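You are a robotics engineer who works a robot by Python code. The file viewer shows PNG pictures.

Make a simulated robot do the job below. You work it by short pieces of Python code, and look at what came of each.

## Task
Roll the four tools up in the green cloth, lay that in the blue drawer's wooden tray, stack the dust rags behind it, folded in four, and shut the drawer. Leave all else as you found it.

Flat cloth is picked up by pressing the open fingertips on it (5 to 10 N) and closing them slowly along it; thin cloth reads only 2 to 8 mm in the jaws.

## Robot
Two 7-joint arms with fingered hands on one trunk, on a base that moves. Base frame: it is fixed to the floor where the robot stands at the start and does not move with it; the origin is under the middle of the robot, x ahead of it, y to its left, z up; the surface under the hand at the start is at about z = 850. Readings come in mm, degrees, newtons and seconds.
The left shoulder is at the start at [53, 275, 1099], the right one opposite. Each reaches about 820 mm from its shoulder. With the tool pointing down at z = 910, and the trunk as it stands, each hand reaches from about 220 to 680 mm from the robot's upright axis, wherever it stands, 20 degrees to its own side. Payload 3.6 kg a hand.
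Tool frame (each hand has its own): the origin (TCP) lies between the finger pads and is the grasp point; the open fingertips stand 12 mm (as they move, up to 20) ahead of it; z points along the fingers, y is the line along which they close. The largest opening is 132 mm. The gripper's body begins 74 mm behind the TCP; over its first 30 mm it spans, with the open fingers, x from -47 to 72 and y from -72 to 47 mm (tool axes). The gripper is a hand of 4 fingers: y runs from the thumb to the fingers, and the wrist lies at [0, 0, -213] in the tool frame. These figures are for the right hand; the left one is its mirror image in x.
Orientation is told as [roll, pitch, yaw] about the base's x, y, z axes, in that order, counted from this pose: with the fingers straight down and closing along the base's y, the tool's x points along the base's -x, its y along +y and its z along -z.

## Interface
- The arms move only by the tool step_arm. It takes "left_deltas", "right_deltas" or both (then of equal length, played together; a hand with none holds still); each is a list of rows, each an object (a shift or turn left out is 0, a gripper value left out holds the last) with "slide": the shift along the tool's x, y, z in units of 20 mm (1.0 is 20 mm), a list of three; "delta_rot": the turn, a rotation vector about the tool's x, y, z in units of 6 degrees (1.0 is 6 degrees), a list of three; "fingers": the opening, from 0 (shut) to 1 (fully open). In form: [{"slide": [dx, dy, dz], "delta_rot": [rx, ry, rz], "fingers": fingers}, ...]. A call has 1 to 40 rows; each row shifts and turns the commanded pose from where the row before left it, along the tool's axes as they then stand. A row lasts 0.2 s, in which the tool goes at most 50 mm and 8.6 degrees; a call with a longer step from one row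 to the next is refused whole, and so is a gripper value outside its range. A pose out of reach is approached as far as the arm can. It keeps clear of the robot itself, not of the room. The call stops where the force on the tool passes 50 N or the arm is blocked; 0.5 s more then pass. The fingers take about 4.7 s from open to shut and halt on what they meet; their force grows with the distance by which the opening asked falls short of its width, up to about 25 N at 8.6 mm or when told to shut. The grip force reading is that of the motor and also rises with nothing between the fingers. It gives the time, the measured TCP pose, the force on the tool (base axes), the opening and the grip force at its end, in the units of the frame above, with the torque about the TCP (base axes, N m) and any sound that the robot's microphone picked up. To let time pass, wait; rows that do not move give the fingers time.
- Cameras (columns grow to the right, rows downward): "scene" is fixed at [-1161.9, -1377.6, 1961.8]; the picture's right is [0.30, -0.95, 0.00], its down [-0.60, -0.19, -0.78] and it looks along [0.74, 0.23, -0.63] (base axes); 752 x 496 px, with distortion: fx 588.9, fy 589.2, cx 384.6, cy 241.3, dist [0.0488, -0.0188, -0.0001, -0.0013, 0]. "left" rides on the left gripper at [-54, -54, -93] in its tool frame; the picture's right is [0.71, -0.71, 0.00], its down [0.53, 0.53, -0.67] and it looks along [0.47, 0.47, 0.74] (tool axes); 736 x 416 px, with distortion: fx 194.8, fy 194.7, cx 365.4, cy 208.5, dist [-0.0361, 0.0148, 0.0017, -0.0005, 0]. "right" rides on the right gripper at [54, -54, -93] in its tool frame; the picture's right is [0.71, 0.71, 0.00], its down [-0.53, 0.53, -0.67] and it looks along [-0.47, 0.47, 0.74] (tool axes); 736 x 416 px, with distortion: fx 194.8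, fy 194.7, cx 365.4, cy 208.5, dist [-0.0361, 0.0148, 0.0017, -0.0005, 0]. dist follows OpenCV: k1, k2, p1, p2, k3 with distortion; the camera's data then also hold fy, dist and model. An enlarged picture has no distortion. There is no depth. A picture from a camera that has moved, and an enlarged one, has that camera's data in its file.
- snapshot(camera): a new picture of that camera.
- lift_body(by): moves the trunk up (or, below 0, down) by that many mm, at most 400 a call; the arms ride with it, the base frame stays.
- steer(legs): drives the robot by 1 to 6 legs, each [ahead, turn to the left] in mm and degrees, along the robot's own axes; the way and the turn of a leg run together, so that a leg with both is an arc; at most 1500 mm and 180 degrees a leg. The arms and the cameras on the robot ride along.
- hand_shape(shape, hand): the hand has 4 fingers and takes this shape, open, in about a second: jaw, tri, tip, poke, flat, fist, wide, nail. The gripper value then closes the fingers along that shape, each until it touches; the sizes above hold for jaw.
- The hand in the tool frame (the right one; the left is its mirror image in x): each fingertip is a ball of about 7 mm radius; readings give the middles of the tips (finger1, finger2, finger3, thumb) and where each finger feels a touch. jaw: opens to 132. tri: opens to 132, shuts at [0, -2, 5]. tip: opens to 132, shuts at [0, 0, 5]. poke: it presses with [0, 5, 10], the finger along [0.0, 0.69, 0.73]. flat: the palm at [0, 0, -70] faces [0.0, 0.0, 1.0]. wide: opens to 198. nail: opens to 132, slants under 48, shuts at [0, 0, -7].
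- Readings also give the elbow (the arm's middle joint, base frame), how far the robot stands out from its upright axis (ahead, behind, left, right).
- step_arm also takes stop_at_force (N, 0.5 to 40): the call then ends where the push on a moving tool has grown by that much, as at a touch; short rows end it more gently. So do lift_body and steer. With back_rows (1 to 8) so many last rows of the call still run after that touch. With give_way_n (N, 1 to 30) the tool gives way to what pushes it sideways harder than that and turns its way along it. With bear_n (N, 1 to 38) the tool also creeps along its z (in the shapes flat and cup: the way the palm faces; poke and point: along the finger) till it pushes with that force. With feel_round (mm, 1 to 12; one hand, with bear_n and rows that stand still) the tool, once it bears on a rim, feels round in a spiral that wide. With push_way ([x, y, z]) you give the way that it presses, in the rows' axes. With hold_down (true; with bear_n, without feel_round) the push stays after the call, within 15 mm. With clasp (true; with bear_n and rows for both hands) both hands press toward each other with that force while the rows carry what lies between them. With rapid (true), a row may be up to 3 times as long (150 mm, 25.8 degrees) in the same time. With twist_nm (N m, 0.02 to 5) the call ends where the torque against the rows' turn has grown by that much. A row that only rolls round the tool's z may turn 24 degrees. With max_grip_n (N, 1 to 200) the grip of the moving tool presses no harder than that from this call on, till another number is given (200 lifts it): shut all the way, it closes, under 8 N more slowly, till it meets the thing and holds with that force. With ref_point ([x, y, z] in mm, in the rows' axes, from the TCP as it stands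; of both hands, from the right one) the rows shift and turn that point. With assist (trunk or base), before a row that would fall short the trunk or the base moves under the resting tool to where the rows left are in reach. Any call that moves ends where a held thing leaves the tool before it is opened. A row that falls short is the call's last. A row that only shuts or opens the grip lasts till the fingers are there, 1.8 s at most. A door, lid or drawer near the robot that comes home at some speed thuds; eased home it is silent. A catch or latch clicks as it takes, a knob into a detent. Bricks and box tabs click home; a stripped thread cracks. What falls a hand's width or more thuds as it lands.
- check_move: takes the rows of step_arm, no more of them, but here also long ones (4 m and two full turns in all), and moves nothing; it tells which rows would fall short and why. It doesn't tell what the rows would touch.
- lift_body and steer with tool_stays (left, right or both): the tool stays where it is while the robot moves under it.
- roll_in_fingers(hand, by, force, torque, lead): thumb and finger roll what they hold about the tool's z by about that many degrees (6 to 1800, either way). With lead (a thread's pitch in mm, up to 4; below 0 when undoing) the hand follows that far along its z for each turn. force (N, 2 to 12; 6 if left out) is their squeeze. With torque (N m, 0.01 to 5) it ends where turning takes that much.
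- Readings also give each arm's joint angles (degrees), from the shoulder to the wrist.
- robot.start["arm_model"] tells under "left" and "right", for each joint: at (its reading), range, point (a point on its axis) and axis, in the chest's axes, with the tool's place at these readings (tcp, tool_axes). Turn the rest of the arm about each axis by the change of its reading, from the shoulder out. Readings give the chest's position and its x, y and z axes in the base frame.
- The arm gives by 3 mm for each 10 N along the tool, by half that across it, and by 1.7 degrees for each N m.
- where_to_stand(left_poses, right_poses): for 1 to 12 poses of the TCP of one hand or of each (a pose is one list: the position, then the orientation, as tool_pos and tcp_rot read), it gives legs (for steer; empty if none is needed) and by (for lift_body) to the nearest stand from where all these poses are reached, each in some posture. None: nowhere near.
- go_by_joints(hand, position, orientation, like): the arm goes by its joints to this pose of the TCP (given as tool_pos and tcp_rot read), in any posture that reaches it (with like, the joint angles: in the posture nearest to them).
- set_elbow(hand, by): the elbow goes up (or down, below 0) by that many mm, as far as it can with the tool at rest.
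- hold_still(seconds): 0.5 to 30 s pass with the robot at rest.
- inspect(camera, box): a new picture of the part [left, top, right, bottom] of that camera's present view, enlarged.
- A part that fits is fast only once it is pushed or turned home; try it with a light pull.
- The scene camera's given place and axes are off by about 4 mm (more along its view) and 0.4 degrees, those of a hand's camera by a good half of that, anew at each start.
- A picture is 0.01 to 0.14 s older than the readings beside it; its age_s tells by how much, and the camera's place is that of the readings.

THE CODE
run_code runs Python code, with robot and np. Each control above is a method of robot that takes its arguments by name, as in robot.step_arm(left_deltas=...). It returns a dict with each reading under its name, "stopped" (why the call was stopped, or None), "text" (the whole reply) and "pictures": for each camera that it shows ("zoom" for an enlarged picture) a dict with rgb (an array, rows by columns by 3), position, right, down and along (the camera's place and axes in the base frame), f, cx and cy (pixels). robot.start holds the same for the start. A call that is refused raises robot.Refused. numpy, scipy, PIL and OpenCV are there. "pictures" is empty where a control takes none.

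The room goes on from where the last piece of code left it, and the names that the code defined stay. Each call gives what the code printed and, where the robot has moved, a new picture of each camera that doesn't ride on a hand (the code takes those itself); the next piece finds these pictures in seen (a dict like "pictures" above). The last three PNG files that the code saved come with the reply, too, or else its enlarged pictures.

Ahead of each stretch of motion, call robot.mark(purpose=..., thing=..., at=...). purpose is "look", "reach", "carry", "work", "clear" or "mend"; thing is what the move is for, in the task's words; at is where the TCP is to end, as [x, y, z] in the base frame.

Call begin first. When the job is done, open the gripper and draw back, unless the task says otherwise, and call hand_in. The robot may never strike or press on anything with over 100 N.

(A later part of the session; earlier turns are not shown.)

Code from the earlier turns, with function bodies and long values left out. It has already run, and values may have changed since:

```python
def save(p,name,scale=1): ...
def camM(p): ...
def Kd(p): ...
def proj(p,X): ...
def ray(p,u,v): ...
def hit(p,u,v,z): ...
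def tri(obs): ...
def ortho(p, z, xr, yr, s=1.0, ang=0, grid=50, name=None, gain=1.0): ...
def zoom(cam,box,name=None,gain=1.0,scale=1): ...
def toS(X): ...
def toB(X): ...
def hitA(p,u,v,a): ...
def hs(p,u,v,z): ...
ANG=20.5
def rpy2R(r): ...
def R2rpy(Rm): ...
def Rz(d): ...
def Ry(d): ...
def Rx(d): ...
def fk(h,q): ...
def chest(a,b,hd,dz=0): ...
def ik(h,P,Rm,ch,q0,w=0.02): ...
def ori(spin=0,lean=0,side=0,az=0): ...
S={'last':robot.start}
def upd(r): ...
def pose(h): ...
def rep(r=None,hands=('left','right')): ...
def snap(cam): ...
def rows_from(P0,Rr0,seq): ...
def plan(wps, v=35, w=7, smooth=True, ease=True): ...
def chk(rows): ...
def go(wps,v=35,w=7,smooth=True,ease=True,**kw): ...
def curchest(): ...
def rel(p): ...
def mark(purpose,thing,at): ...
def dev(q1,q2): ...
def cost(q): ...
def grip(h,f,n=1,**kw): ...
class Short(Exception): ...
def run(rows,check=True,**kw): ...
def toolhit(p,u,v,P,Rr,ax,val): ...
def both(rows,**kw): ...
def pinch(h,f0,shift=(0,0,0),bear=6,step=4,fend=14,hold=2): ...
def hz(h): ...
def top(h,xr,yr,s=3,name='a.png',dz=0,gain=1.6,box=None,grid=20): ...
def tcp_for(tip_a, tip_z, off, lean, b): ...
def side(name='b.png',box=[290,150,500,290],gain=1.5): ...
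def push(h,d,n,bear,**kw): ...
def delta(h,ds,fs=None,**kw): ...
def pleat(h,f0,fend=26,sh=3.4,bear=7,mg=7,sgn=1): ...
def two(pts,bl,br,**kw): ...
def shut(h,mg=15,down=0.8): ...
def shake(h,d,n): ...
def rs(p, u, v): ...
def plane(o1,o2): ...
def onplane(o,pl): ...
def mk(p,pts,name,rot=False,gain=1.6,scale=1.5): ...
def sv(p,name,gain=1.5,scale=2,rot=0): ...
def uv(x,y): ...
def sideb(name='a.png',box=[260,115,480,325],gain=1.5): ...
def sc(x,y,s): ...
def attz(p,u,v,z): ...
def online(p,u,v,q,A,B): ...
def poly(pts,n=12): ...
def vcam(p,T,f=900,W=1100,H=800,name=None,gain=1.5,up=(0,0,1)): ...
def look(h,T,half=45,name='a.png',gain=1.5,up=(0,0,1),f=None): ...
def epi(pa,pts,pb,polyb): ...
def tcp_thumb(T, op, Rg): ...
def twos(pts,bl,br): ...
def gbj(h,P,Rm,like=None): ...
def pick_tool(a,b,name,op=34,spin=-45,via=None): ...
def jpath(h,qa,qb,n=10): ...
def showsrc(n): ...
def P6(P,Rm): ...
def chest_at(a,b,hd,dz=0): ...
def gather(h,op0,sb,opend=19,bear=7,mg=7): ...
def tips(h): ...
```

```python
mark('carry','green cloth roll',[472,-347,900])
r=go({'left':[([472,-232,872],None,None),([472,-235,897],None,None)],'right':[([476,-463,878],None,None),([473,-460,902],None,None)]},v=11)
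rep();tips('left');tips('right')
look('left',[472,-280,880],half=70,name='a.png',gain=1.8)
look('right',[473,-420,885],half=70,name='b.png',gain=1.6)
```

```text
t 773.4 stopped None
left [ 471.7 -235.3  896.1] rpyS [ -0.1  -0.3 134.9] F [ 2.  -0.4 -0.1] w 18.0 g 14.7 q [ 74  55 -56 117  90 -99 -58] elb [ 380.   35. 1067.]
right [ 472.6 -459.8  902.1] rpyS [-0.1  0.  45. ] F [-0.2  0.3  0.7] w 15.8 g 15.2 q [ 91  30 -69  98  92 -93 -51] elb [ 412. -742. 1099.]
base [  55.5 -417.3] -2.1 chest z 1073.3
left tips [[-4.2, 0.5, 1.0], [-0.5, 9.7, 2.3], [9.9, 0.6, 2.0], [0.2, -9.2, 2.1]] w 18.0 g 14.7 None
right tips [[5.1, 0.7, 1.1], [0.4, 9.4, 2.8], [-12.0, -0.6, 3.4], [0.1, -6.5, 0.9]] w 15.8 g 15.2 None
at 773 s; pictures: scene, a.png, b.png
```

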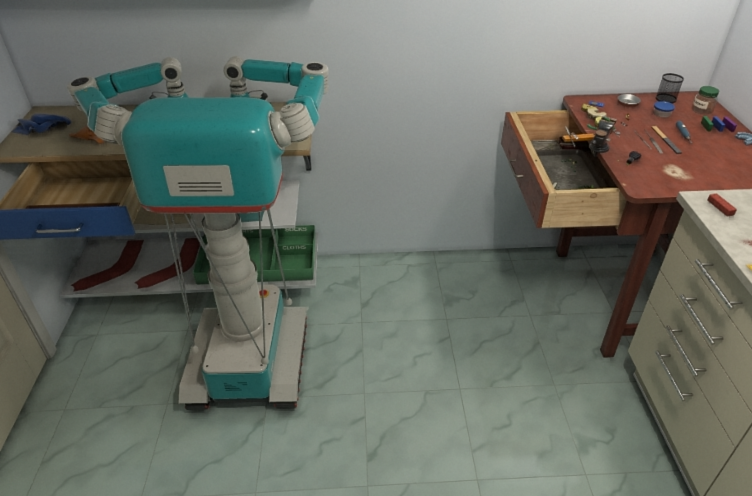

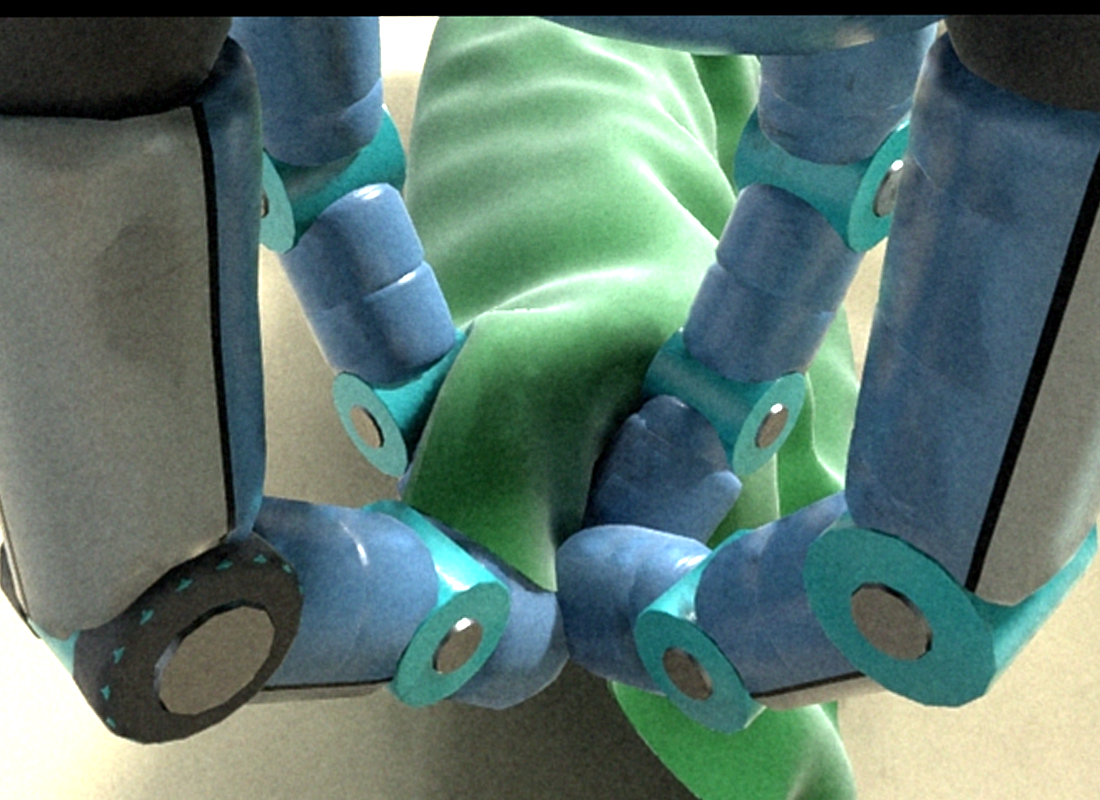

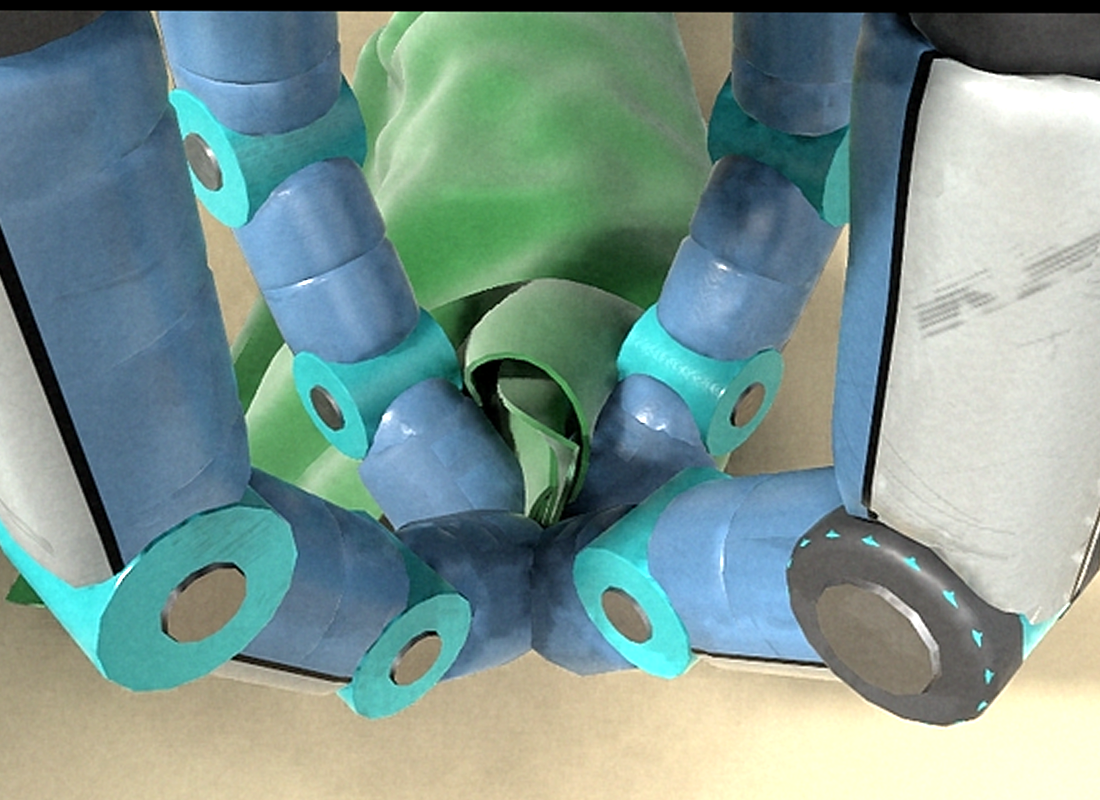

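```python
mark('carry','green cloth roll',[455,-347,955])
r=go({'left':[([466,-235,925],None,None),([455,-234,955],None,None)],'right':[([467,-461,930],None,None),([455,-462,960],None,None)]},v=18)
rep();tips('left');tips('right')
mark('carry','green cloth roll',[160,-50,955])
r=upd(robot.steer(legs=[[-80,0],[0,64]]))
rep();tips('left');tips('right')
p=snap('scene');
z=zoom('scene',[0,40,330,300],name='a.png',gain=1.3)
```

```text
t 774.9 stopped None
left [ 455.6 -233.7  954.5] rpyS [ -0.1  -0.3 134.9] F [ 1.8 -0.4 -0.3] w 18.0 g 14.8 q [  82   59  -56  119   99 -101  -55] elb [ 379.   39. 1113.]
right [ 455.5 -462.1  959.7] rpyS [ 0.   0.  44.9] F [-0.4  0.7  0.5] w 15.8 g 14.8 q [ 95  32 -65 101  97 -98 -48] elb [ 409. -745. 1132.]
base [  55.5 -417.3] -2.1 chest z 1075.5
left tips [[-4.2, 0.5, 1.0], [-0.5, 9.7, 2.3], [9.9, 0.6, 2.0], [0.2, -9.2, 2.1]] w 18.0 g 14.8 None
right tips [[5.1, 0.7, 1.1], [0.4, 9.4, 2.8], [-12.0, -0.6, 3.4], [0.1, -6.5, 0.9]] w 15.8 g 14.8 None
t 785.9 stopped None
left [ 35.8   1.6 954.2] rpyS [   0.    -0.4 -160.6] F [1.4 1.8 0.1] w 16.6 g 14.7 q [  82   59  -56  119   99 -101  -55] elb [-244.   47. 1113.]
right [242.2 -97.3 959.3] rpyS [  0.    0.  109.3] F [-0.4 -0.3  0.9] w 15.5 g 14.7 q [ 95  32 -65 100  97 -98 -48] elb [ 477. -262. 1132.]
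base [  26.8 -435.4] 62.4 chest z 1075.4
left tips [[-5.7, -1.1, 1.4], [0.6, 8.8, 3.0], [9.5, -0.2, 2.7], [0.2, -9.2, 2.1]] w 16.6 g 14.7 None
right tips [[3.8, 0.4, 1.4], [0.4, 9.4, 2.8], [-9.9, 0.0, 2.2], [0.1, -6.5, 0.9]] w 15.5 g 14.7 None
at 787 s; pictures: scene, a.png
```

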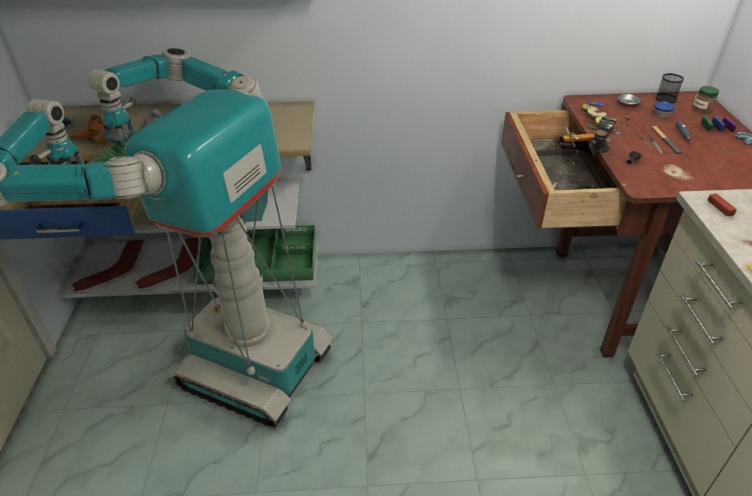

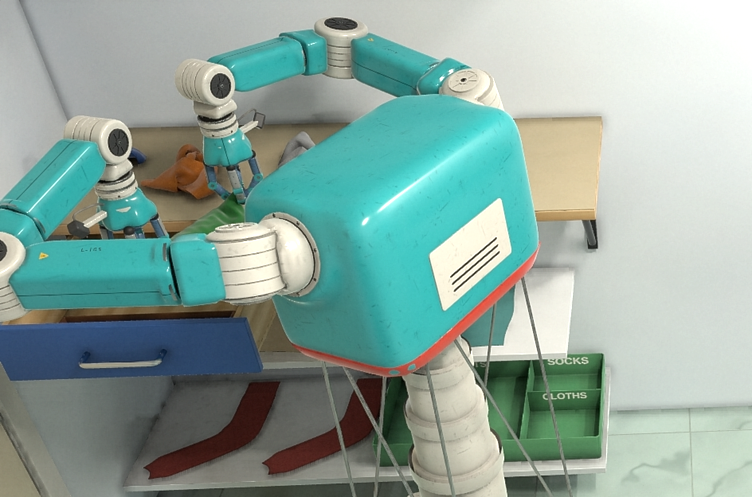

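```python
PL,RL=pose('left');PR,RR=pose('right')
mid=(toS(PL)+toS(PR))/2
look('left',toS(PL)*0.8+toS(PR)*0.2+[0,0,-15],half=70,name='a.png',gain=1.8)
look('right',toS(PR)*0.8+toS(PL)*0.2+[0,0,-15],half=70,name='b.png',gain=1.6)
p=snap('right');ortho(p,742,(0,400),(-160,340),2,ang=ANG,name='c.png',gain=1.6,grid=20)
ch=curchest();qL=np.array(S['last']['left_joint angles'],float);qR=np.array(S['last']['right_joint angles'],float)
for h,P,Rm,q0 in [('left',[120,212,750],ori(135,5,10),qL),('left',[160,212,860],ori(135,5,10),qL),('right',[120,-14,754],ori(45,0,15),qR),('right',[160,-14,860],ori(45,0,15),qR),('right',[120,-14,754],ori(45,-8,20),qR)]:
    q,e,el=ik(h,toB(np.array(P,float)),Rm,ch,q0);print('  ',h,q.round(),round(e,1),el.round())
```

```text
left [  75.   38.  -76.   64.   76.  -69. -155.] 0.0 [-148.   44. 1026.]
   left [  85.   36.  -72.   60.   81.  -80. -156.] 0.0 [-117.   44. 1078.]
   right [ 77.   3. -76.  79.  57. -80.  19.] 0.0 [ 361. -228.  985.]
   right [ 87.  13. -69.  89.  69. -87.  18.] 0.0 [ 404. -224. 1051.]
   right [ 70.   8. -71.  86.  50. -75.  16.] 0.0 [ 389. -249.  954.]
at 788 s; pictures: a.png, b.png, c.png
```

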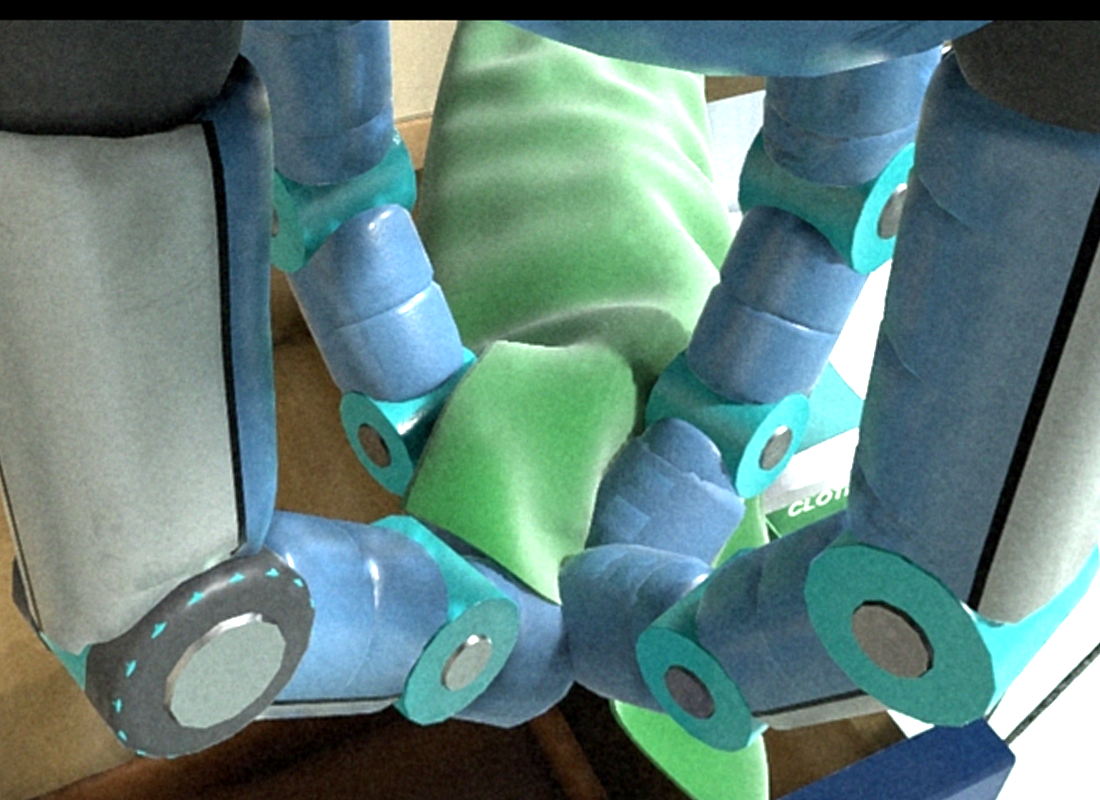

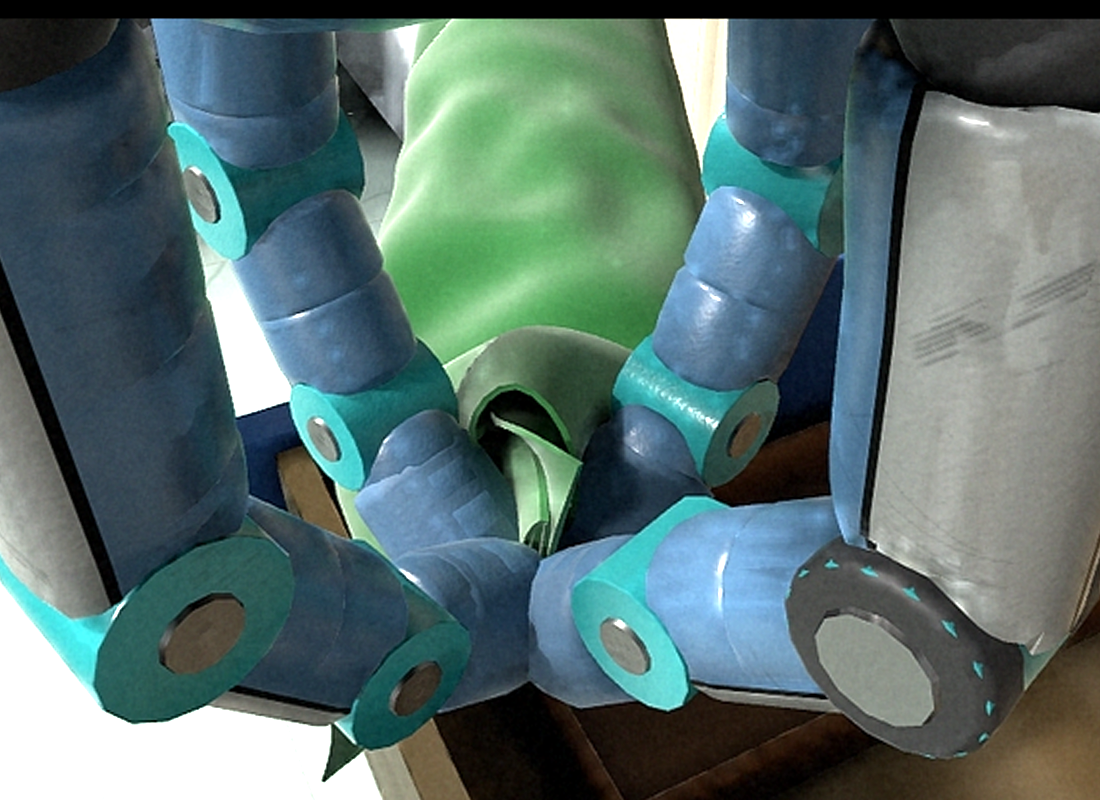

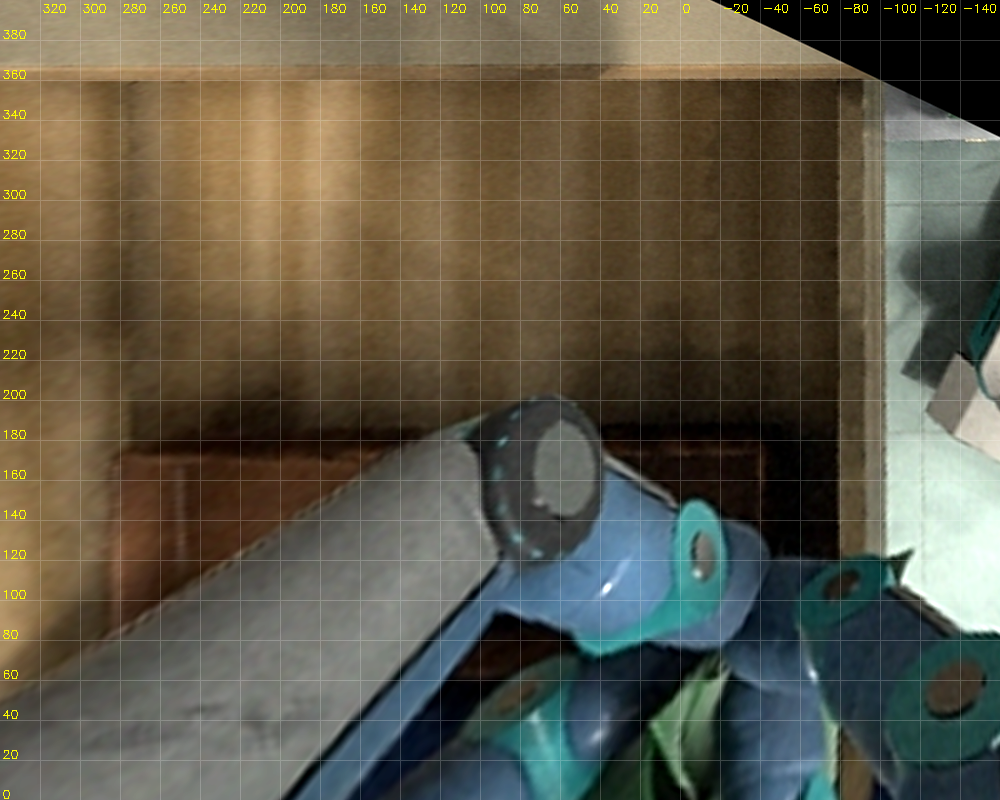

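```python
mark('carry','green cloth roll',[155,112,865])
L=[];Rr_=[]
for s in np.linspace(0,1,5)[1:]:
    az=np.radians(154.4+(90-154.4)*s);m=np.array([139,-48,954.])+s*np.array([16,160,0.])+s*s*np.array([0,0,-89.])
    d=np.array([np.cos(az),np.sin(az),0])*113.5
    L.append((m+d,ori(199.4+(140-199.4)*s,4*s,6*s),None));Rr_.append((m-d+[0,0,4.5],ori(109.3+(45-109.3)*s,-4*s,16*s),None))
r=go({'left':L,'right':Rr_},v=20,w=6)
rep();tips('left');tips('right')
pl=snap('left');ortho(pl,742,(0,400),(-160,340),2,ang=ANG,name='a.png',gain=1.8,grid=20)
pr=snap('right');ortho(pr,746,(0,400),(-160,340),2,ang=ANG,name='b.png',gain=1.8,grid=20)
z=zoom('scene',[0,80,200,260],name='c.png',gain=1.3)
```

```text
t 791.0 stopped None
left [155.7 225.1 866. ] rpyS [ -7.3  -0.9 140. ] F [1.4 1.4 0.4] w 15.8 g 15.1 q [  84   32  -64   50   79  -86 -159] elb [ -99.   38. 1071.]
right [154.6  -1.9 869.5] rpyS [14.  -8.5 44.7] F [-1.  -0.6  1. ] w 15.1 g 15.1 q [ 91  15 -72  87  74 -80  17] elb [ 409. -223. 1075.]
base [  27.2 -435.4] 62.4 chest z 1074.5
left tips [[-5.7, -1.1, 1.4], [0.6, 8.8, 3.0], [9.5, -0.2, 2.7], [0.2, -9.2, 2.1]] w 15.8 g 15.1 None
right tips [[3.8, 0.4, 1.4], [0.6, 8.8, 3.9], [-11.5, -0.7, 3.2], [0.1, -6.5, 0.9]] w 15.1 g 15.1 None
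at 792 s; pictures: scene, a.png, b.png, c.png
```

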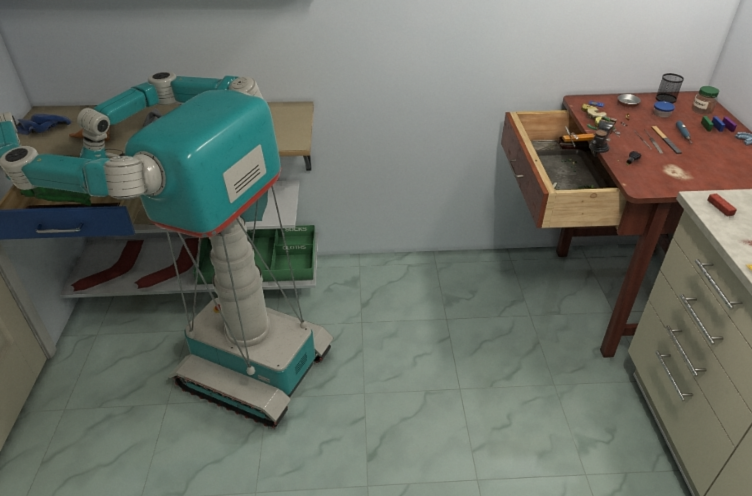

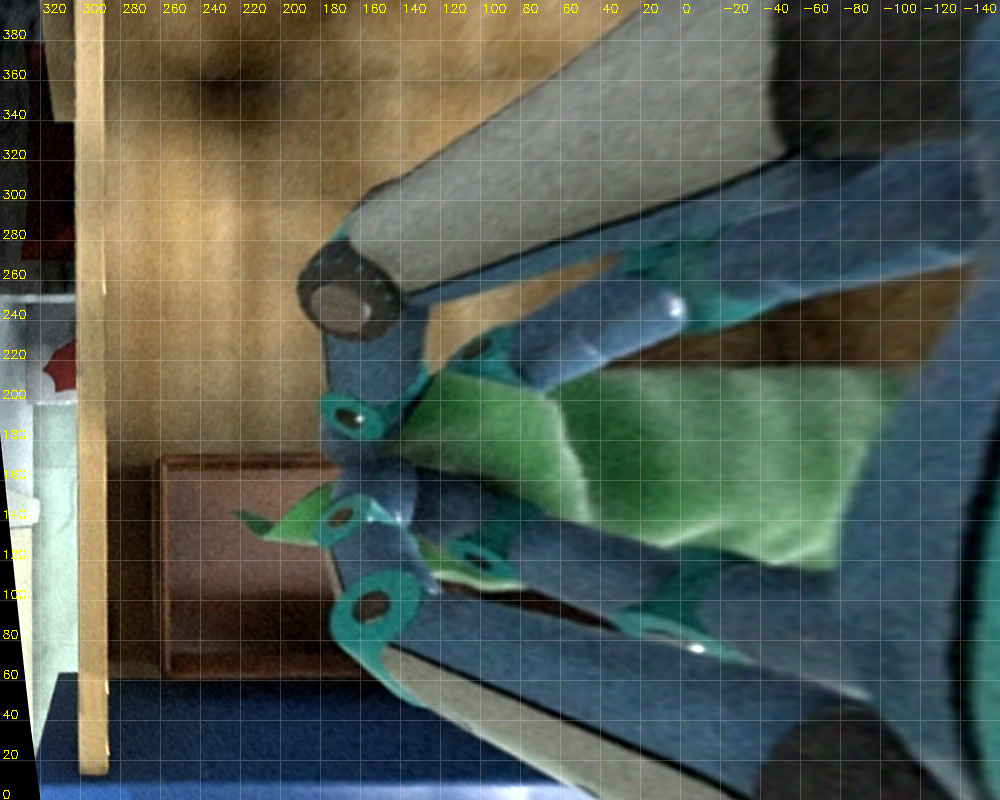

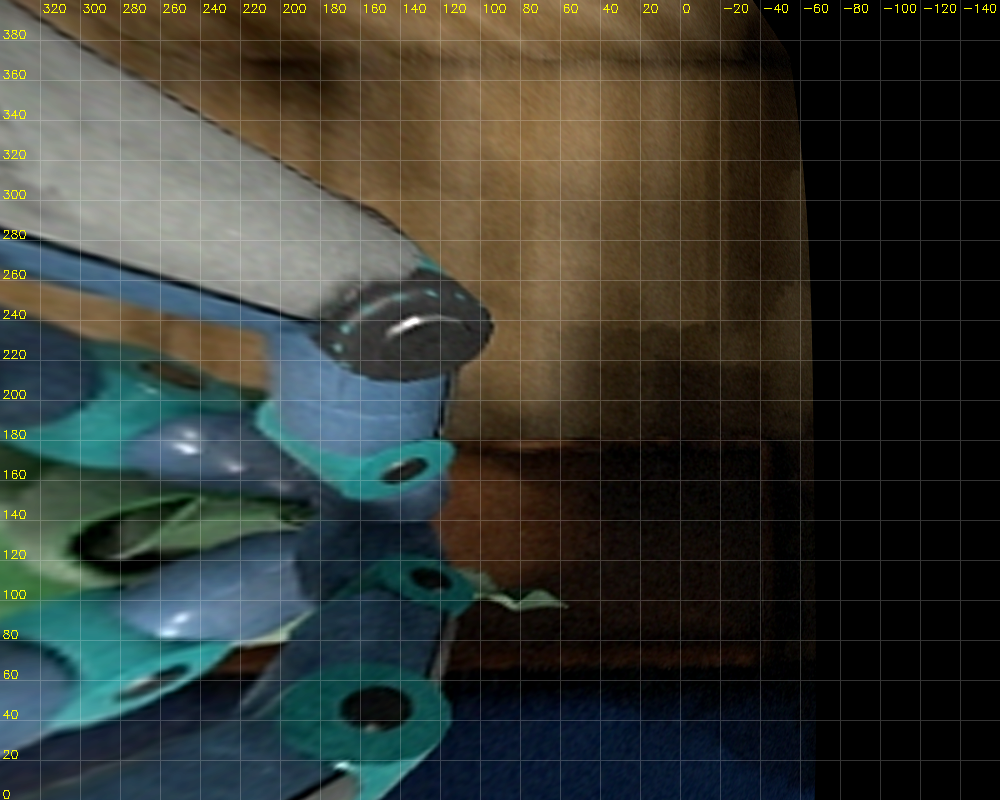

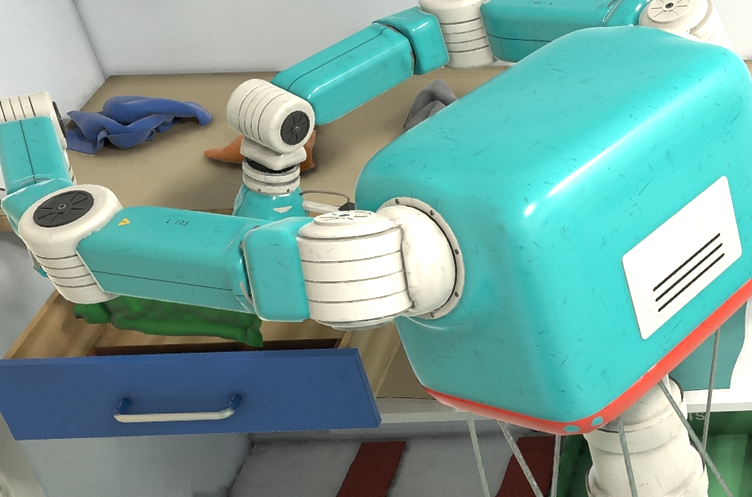

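```python
z=zoom('scene',[10,165,100,225],name='c.png',gain=1.8)
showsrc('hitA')
print(z['rgb'].shape)
for u,v in [(84,318),(120,330),(170,336),(215,340),(260,345)]:
    pass
sv(pl,'a.png',gain=1.8,scale=2);sv(pr,'b.png',gain=1.8,scale=2)
```

```text
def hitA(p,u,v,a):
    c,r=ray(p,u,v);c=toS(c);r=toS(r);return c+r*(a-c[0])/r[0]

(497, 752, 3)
at 792 s; pictures: c.png, a.png, b.png
```

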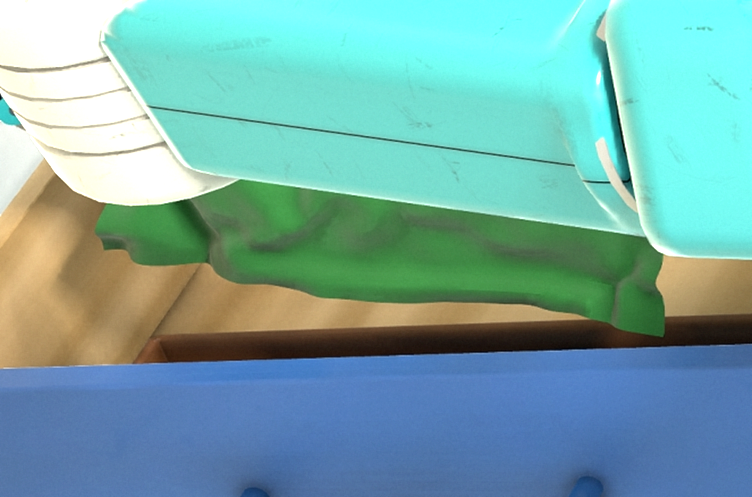

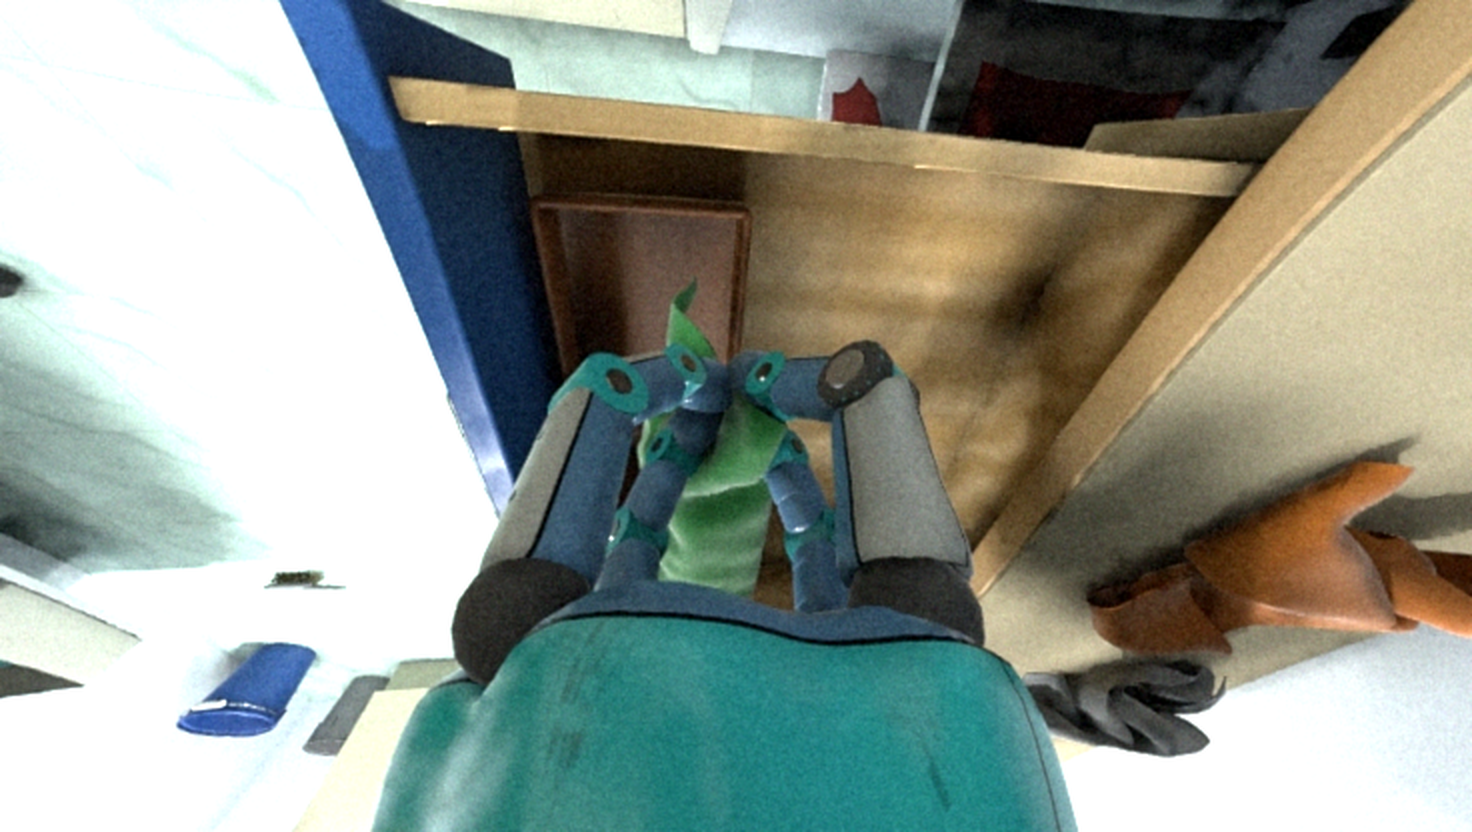

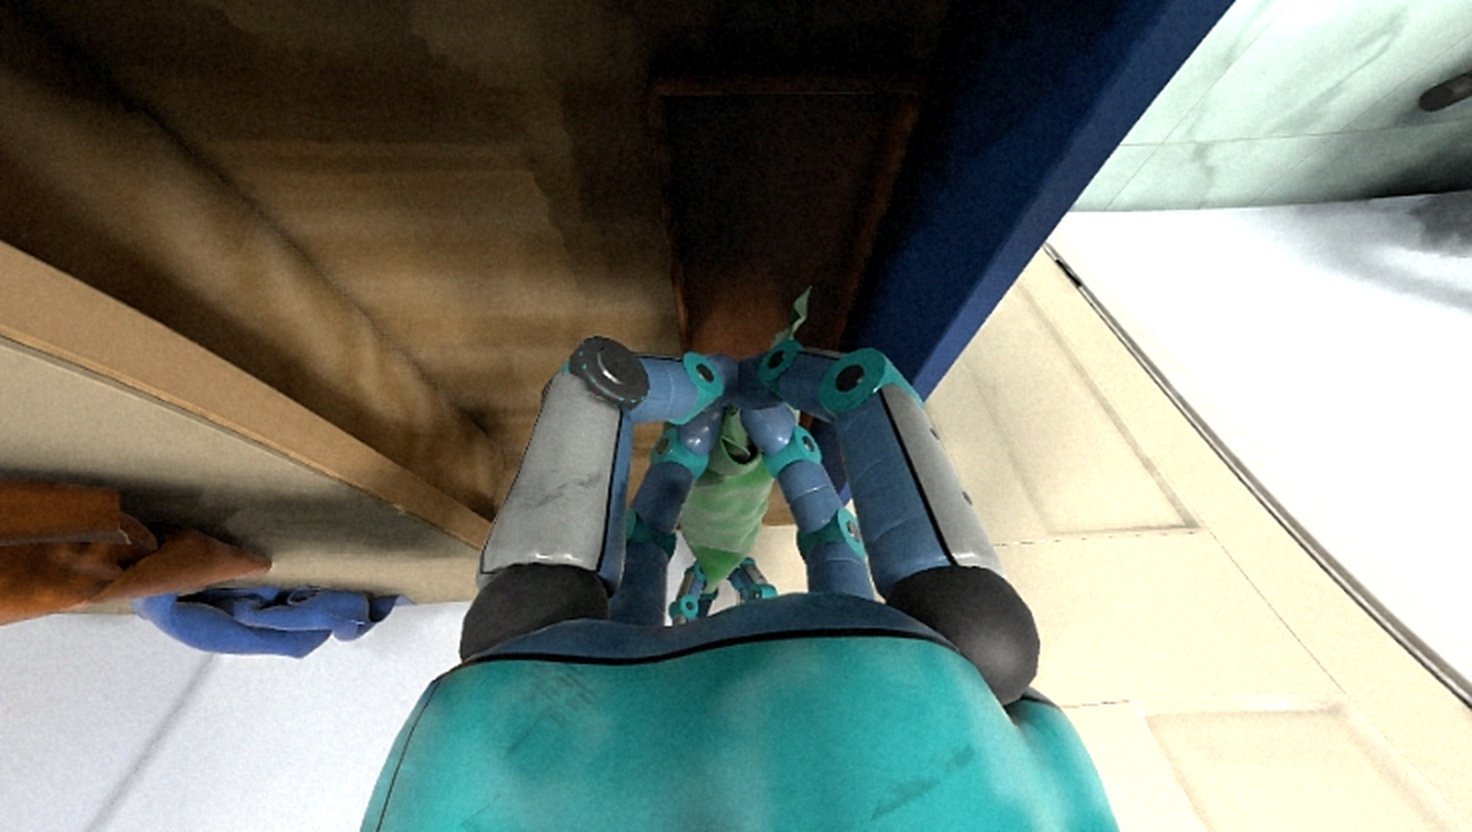

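```python
X,e=tri([(z,665,336),(pr,810/2,286/2)]);print('flap right corner',toS(X),e)
X,e=tri([(z,102,249),(pl,695/2,280/2)]);print('flap left corner',toS(X),e)
for u,v in [(230,281),(330,297),(450,302),(560,311)]: print(hitA(z,u,v,133).round())
X,e=tri([(z,155,339),(pl,750/2,207/2)]);print('tray far-left rim corner',toS(X),e)
print('panel top inner',hs(pl,388/2,75/2,815),'panel floor',hs(pl,530/2,140/2,722))
```

```text
flap right corner [111.4  20.8 788.7] [1.0097263442850692, 1.0097263442852904]
flap left corner [143.2 245.7 817.5] [0.690523141351919, 0.69052314135189]
[133. 195. 806.]
[133. 159. 797.]
[133. 112. 793.]
[133.  70. 787.]
tray far-left rim corner [171.3 262.2 751.5] [1.4413994247978352, 1.4413994247978448]
panel top inner [ 55.5 297.1 815. ] panel floor [ 59.8 282.3 722. ]
at 792 s; pictures: none, as the robot has not moved
```

```python
mark('carry','green cloth roll',[117,102,760])
pts=[(168,840),(174,815),(166,800),(143,790),(124,774),(117,760)]
L=[([a-2,215,z],ori(141,0,6),None) for a,z in pts];Rr_=[([a+4,-12,z+4],ori(45,-5,17),None) for a,z in pts]
r=go({'left':L,'right':Rr_},v=12,w=6,stop_at_force=None) if False else go({'left':L,'right':Rr_},v=12,w=6)
rep();tips('left');tips('right')
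look('left',[115,175,745],half=80,name='a.png',gain=2.0)
look('right',[121,25,748],half=80,name='b.png',gain=2.0)
```

```text
t 794.6 stopped None
left [114.4 214.4 759.3] rpyS [ -4.4  -3.7 140.9] F [1.4 1.5 0.1] w 15.5 g 14.9 q [  75   33  -69   55   75  -79 -155] elb [-126.   37. 1020.]
right [120.7 -11.3 764.4] rpyS [15.7 -8.6 44.5] F [-0.9 -0.5  1.2] w 13.3 g 15.0 q [ 81   8 -80  84  62 -72  21] elb [ 382. -226. 1009.]
base [  27.2 -435.4] 62.4 chest z 1074.8
left tips [[-5.7, -1.1, 1.4], [0.6, 8.8, 3.0], [9.5, -0.2, 2.7], [0.2, -9.2, 2.1]] w 15.5 g 14.9 None
right tips [[3.8, 0.4, 1.4], [0.6, 8.8, 3.9], [-11.5, -0.7, 3.2], [-0.5, -6.7, 1.9]] w 13.3 g 15.0 None
at 795 s; pictures: scene, a.png, b.png
```

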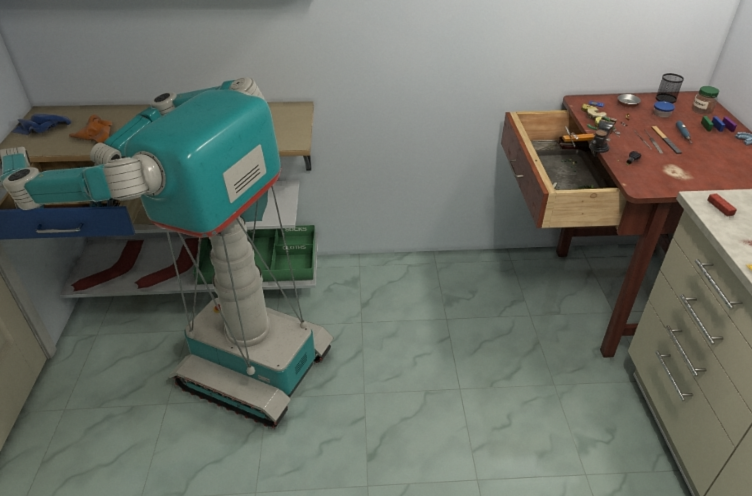

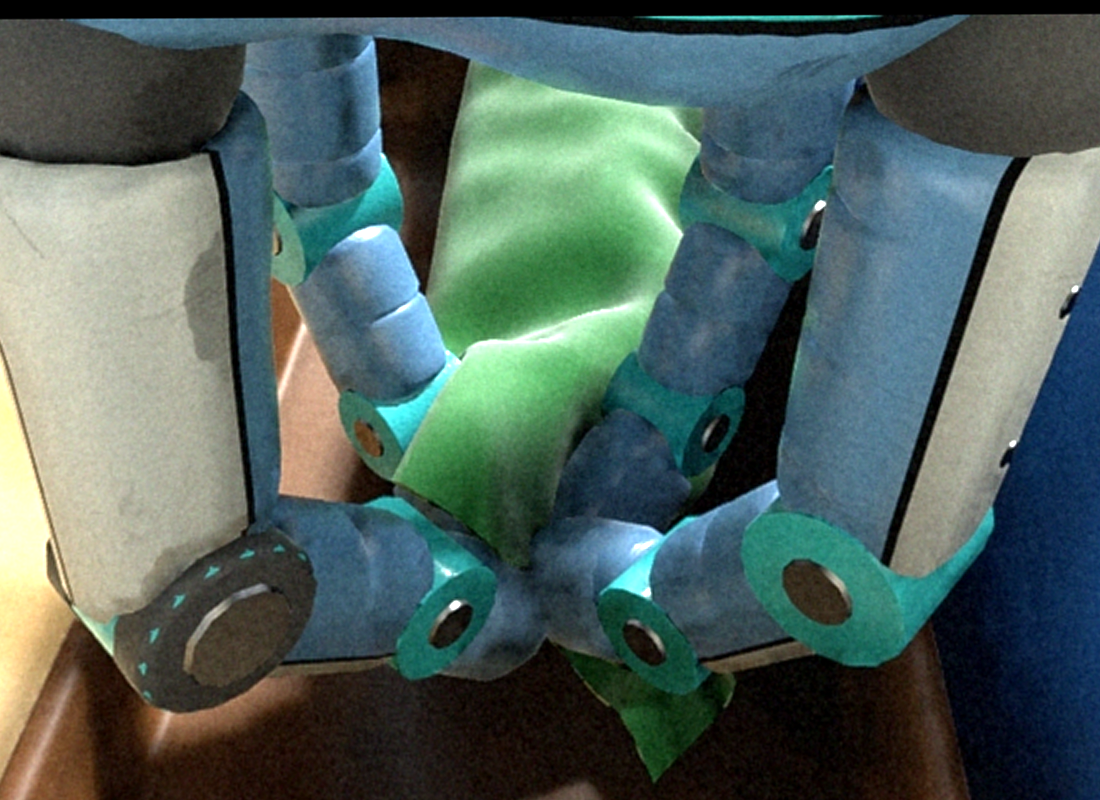

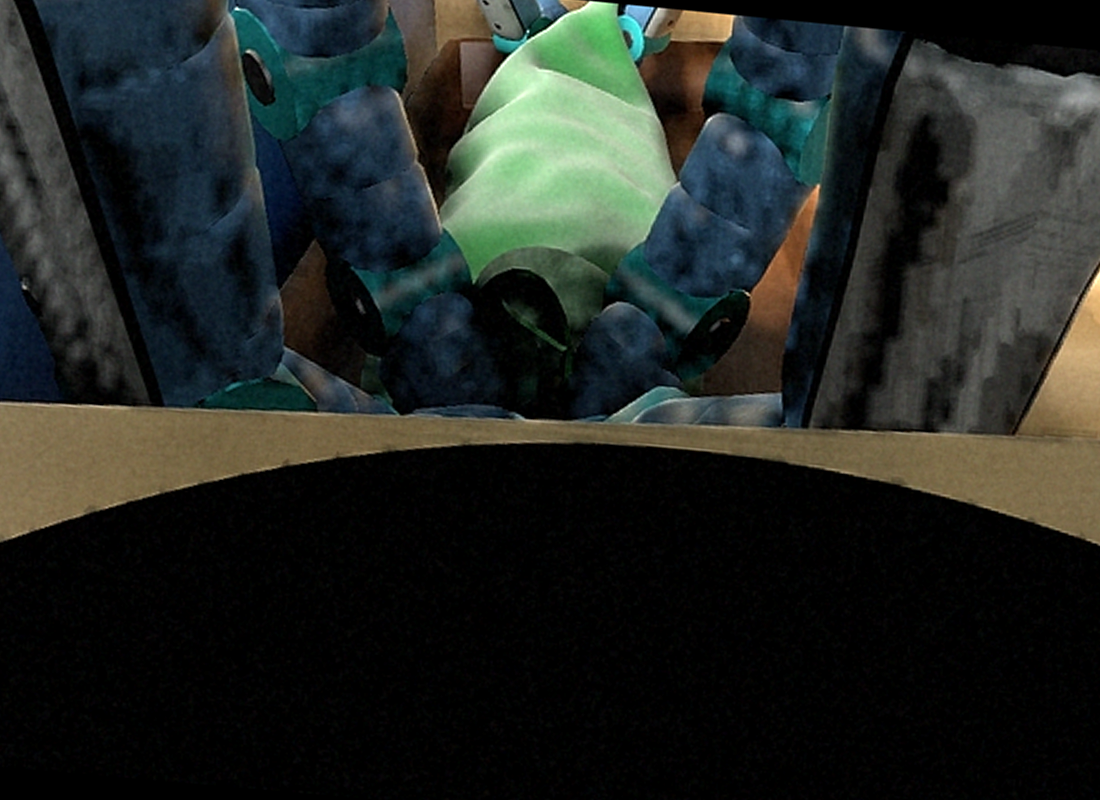

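```python
r=go({'left':[([114,214,749],ori(141,0,6),None)],'right':[([120,-10,755],ori(45,-5,10),None)]},v=8,w=4)
rep()
mark('clear','green cloth roll',[125,102,850])
r=go({'left':[([115,216,749],None,22),([116,222,750],None,34),([117,228,754],None,40)],'right':[([121,-12,755],None,22),([121,-17,757],None,34),([122,-22,762],None,40)]},v=3,ease=False)
rep();tips('left');tips('right')
look('left',[115,185,740],half=80,name='a.png',gain=2.0)
look('right',[121,25,748],half=80,name='b.png',gain=2.0)
```

```text
t 795.7 stopped None
left [113.8 214.  749.3] rpyS [ -4.8  -4.  140.9] F [1.2 1.9 0.5] w 15.5 g 14.9 q [  74   33  -70   55   74  -78 -155] elb [-126.   37. 1014.]
right [119.5 -10.  754.7] rpyS [10.9 -3.4 45. ] F [-0.6 -0.6  1.4] w 13.3 g 14.8 q [ 81   5 -78  75  70 -74  14] elb [ 366. -223. 1005.]
base [  27.2 -435.4] 62.4 chest z 1074.8
t 797.3 stopped None
left [117.8 226.2 753. ] rpyS [ -4.7  -3.6 141.2] F [ 1.2 -1.7 -0.5] w 39.2 g 0.0 q [  75   31  -69   49   75  -78 -159] elb [-112.   33. 1017.]
right [123.1 -20.6 763. ] rpyS [10.7 -3.7 44.8] F [-0.4  2.5  2.7] w 40.0 g 0.2 q [ 81   7 -78  79  69 -75  16] elb [ 376. -225. 1009.]
base [  27.2 -435.4] 62.4 chest z 1074.8
left_touch [None, None, None, [-3.6, -30.0, 7.5]]
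right_touch [[36.4, -4.0, 3.7], None, None, [3.5, -34.2, 1.4]]
left tips [[-27.1, -0.5, 5.1], [0.3, 26.9, 5.7], [27.7, 0.2, 5.4], [0.5, -24.1, 4.9]] w 39.2 g 0.0 [None, None, None, [-3.6, -30.0, 7.5]]
right tips [[27.7, 0.0, 5.7], [0.8, 27.3, 5.4], [-27.0, -0.3, 5.3], [-0.3, -26.0, 5.1]] w 40.0 g 0.2 [[36.4, -4.0, 3.7], None, None, [3.5, -34.2, 1.4]]
at 797 s; pictures: scene, a.png, b.png
```

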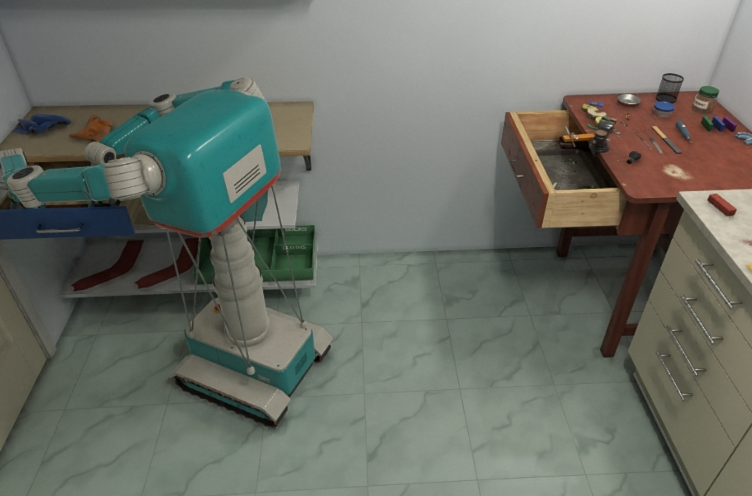

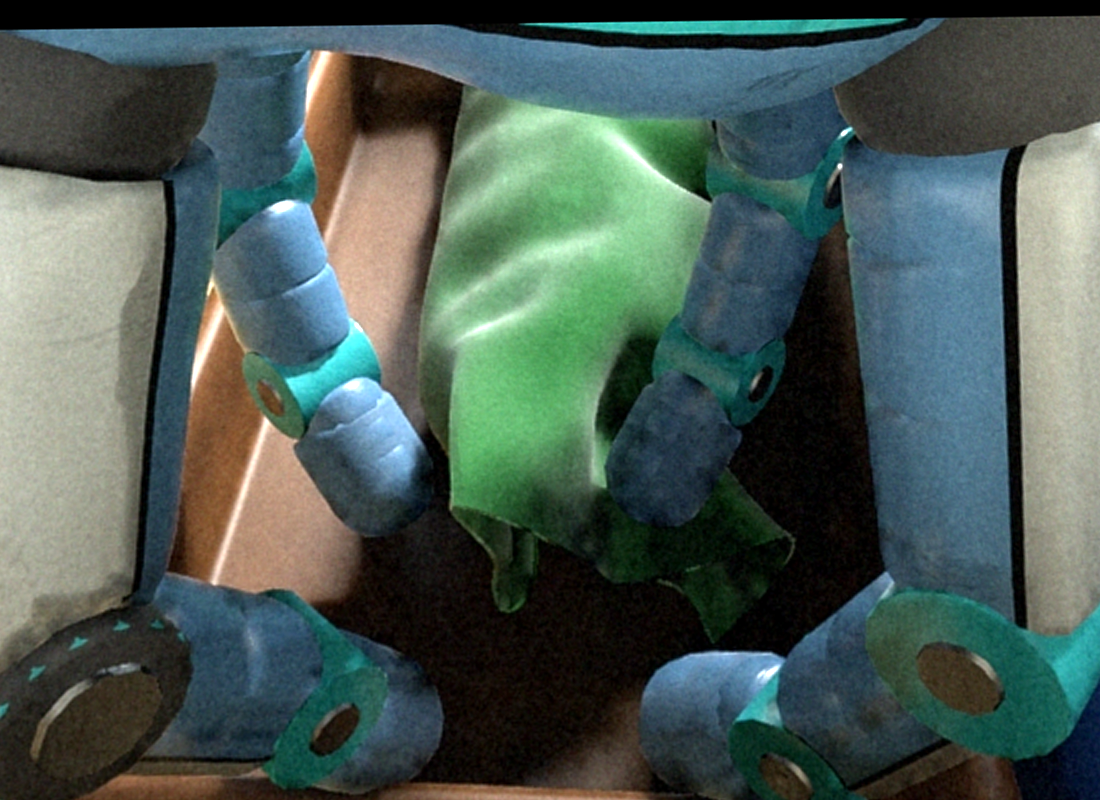

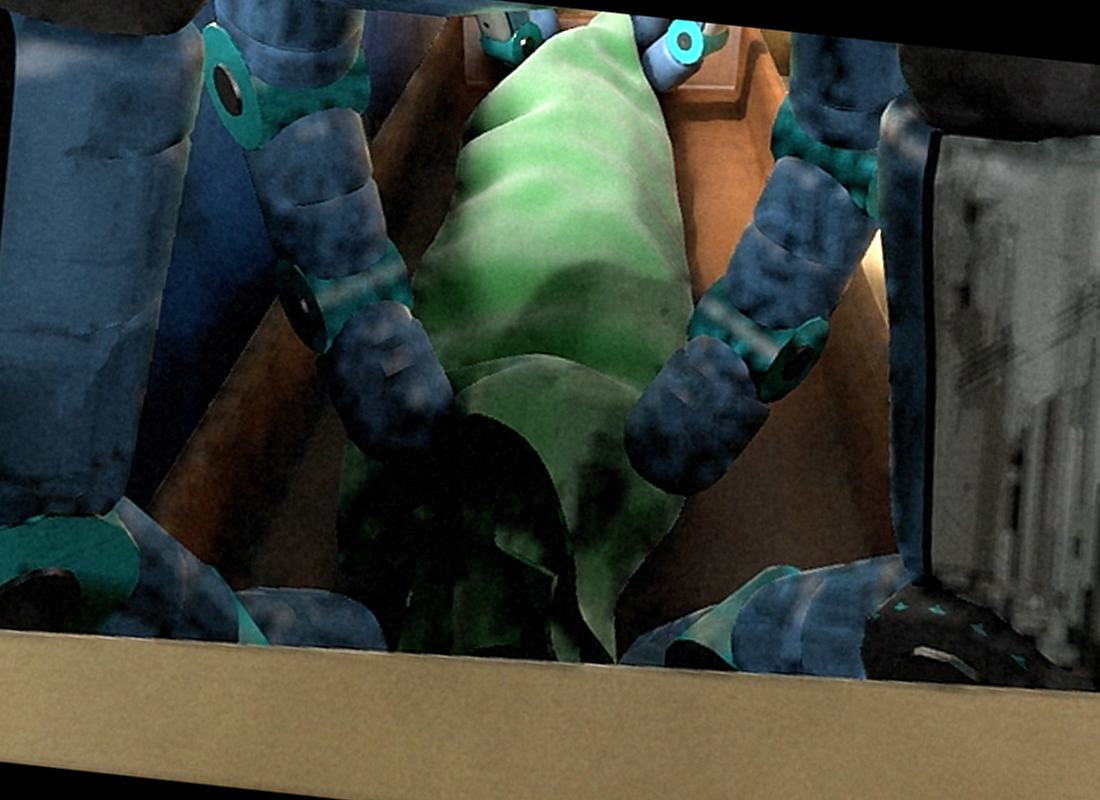

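```python
r=go({'left':[([117,222,768],None,40),([122,220,800],None,40),([135,212,850],ori(150,2,4),40)],'right':[([122,-16,778],None,40),([128,-14,810],None,40),([150,-14,855],ori(55,-3,10),40)]},v=22)
rep()
pl=snap('left');ortho(pl,742,(20,240),(-100,300),3,ang=ANG,name='a.png',gain=2.0,grid=20)
pr=snap('right');ortho(pr,746,(20,240),(-100,300),3,ang=ANG,name='b.png',gain=2.0,grid=20)
look('left',[115,190,738],half=45,name='c.png',gain=2.2)
```

```text
t 799.0 stopped None
left [134.5 213.3 851. ] rpyS [ -4.7  -0.2 149.8] F [1.4 1.7 0.3] w 40.0 g 0.0 q [  81   35  -64   56   79  -88 -147] elb [-119.   42. 1061.]
right [149.8 -15.  853.7] rpyS [ 8.  -6.1 55.1] F [-0.8 -0.5  1.4] w 40.3 g 0.1 q [ 90  13 -72  84  78 -83   5] elb [ 396. -221. 1066.]
base [  27.2 -435.4] 62.4 chest z 1076.1
at 799 s; pictures: scene, a.png, b.png, c.png
```

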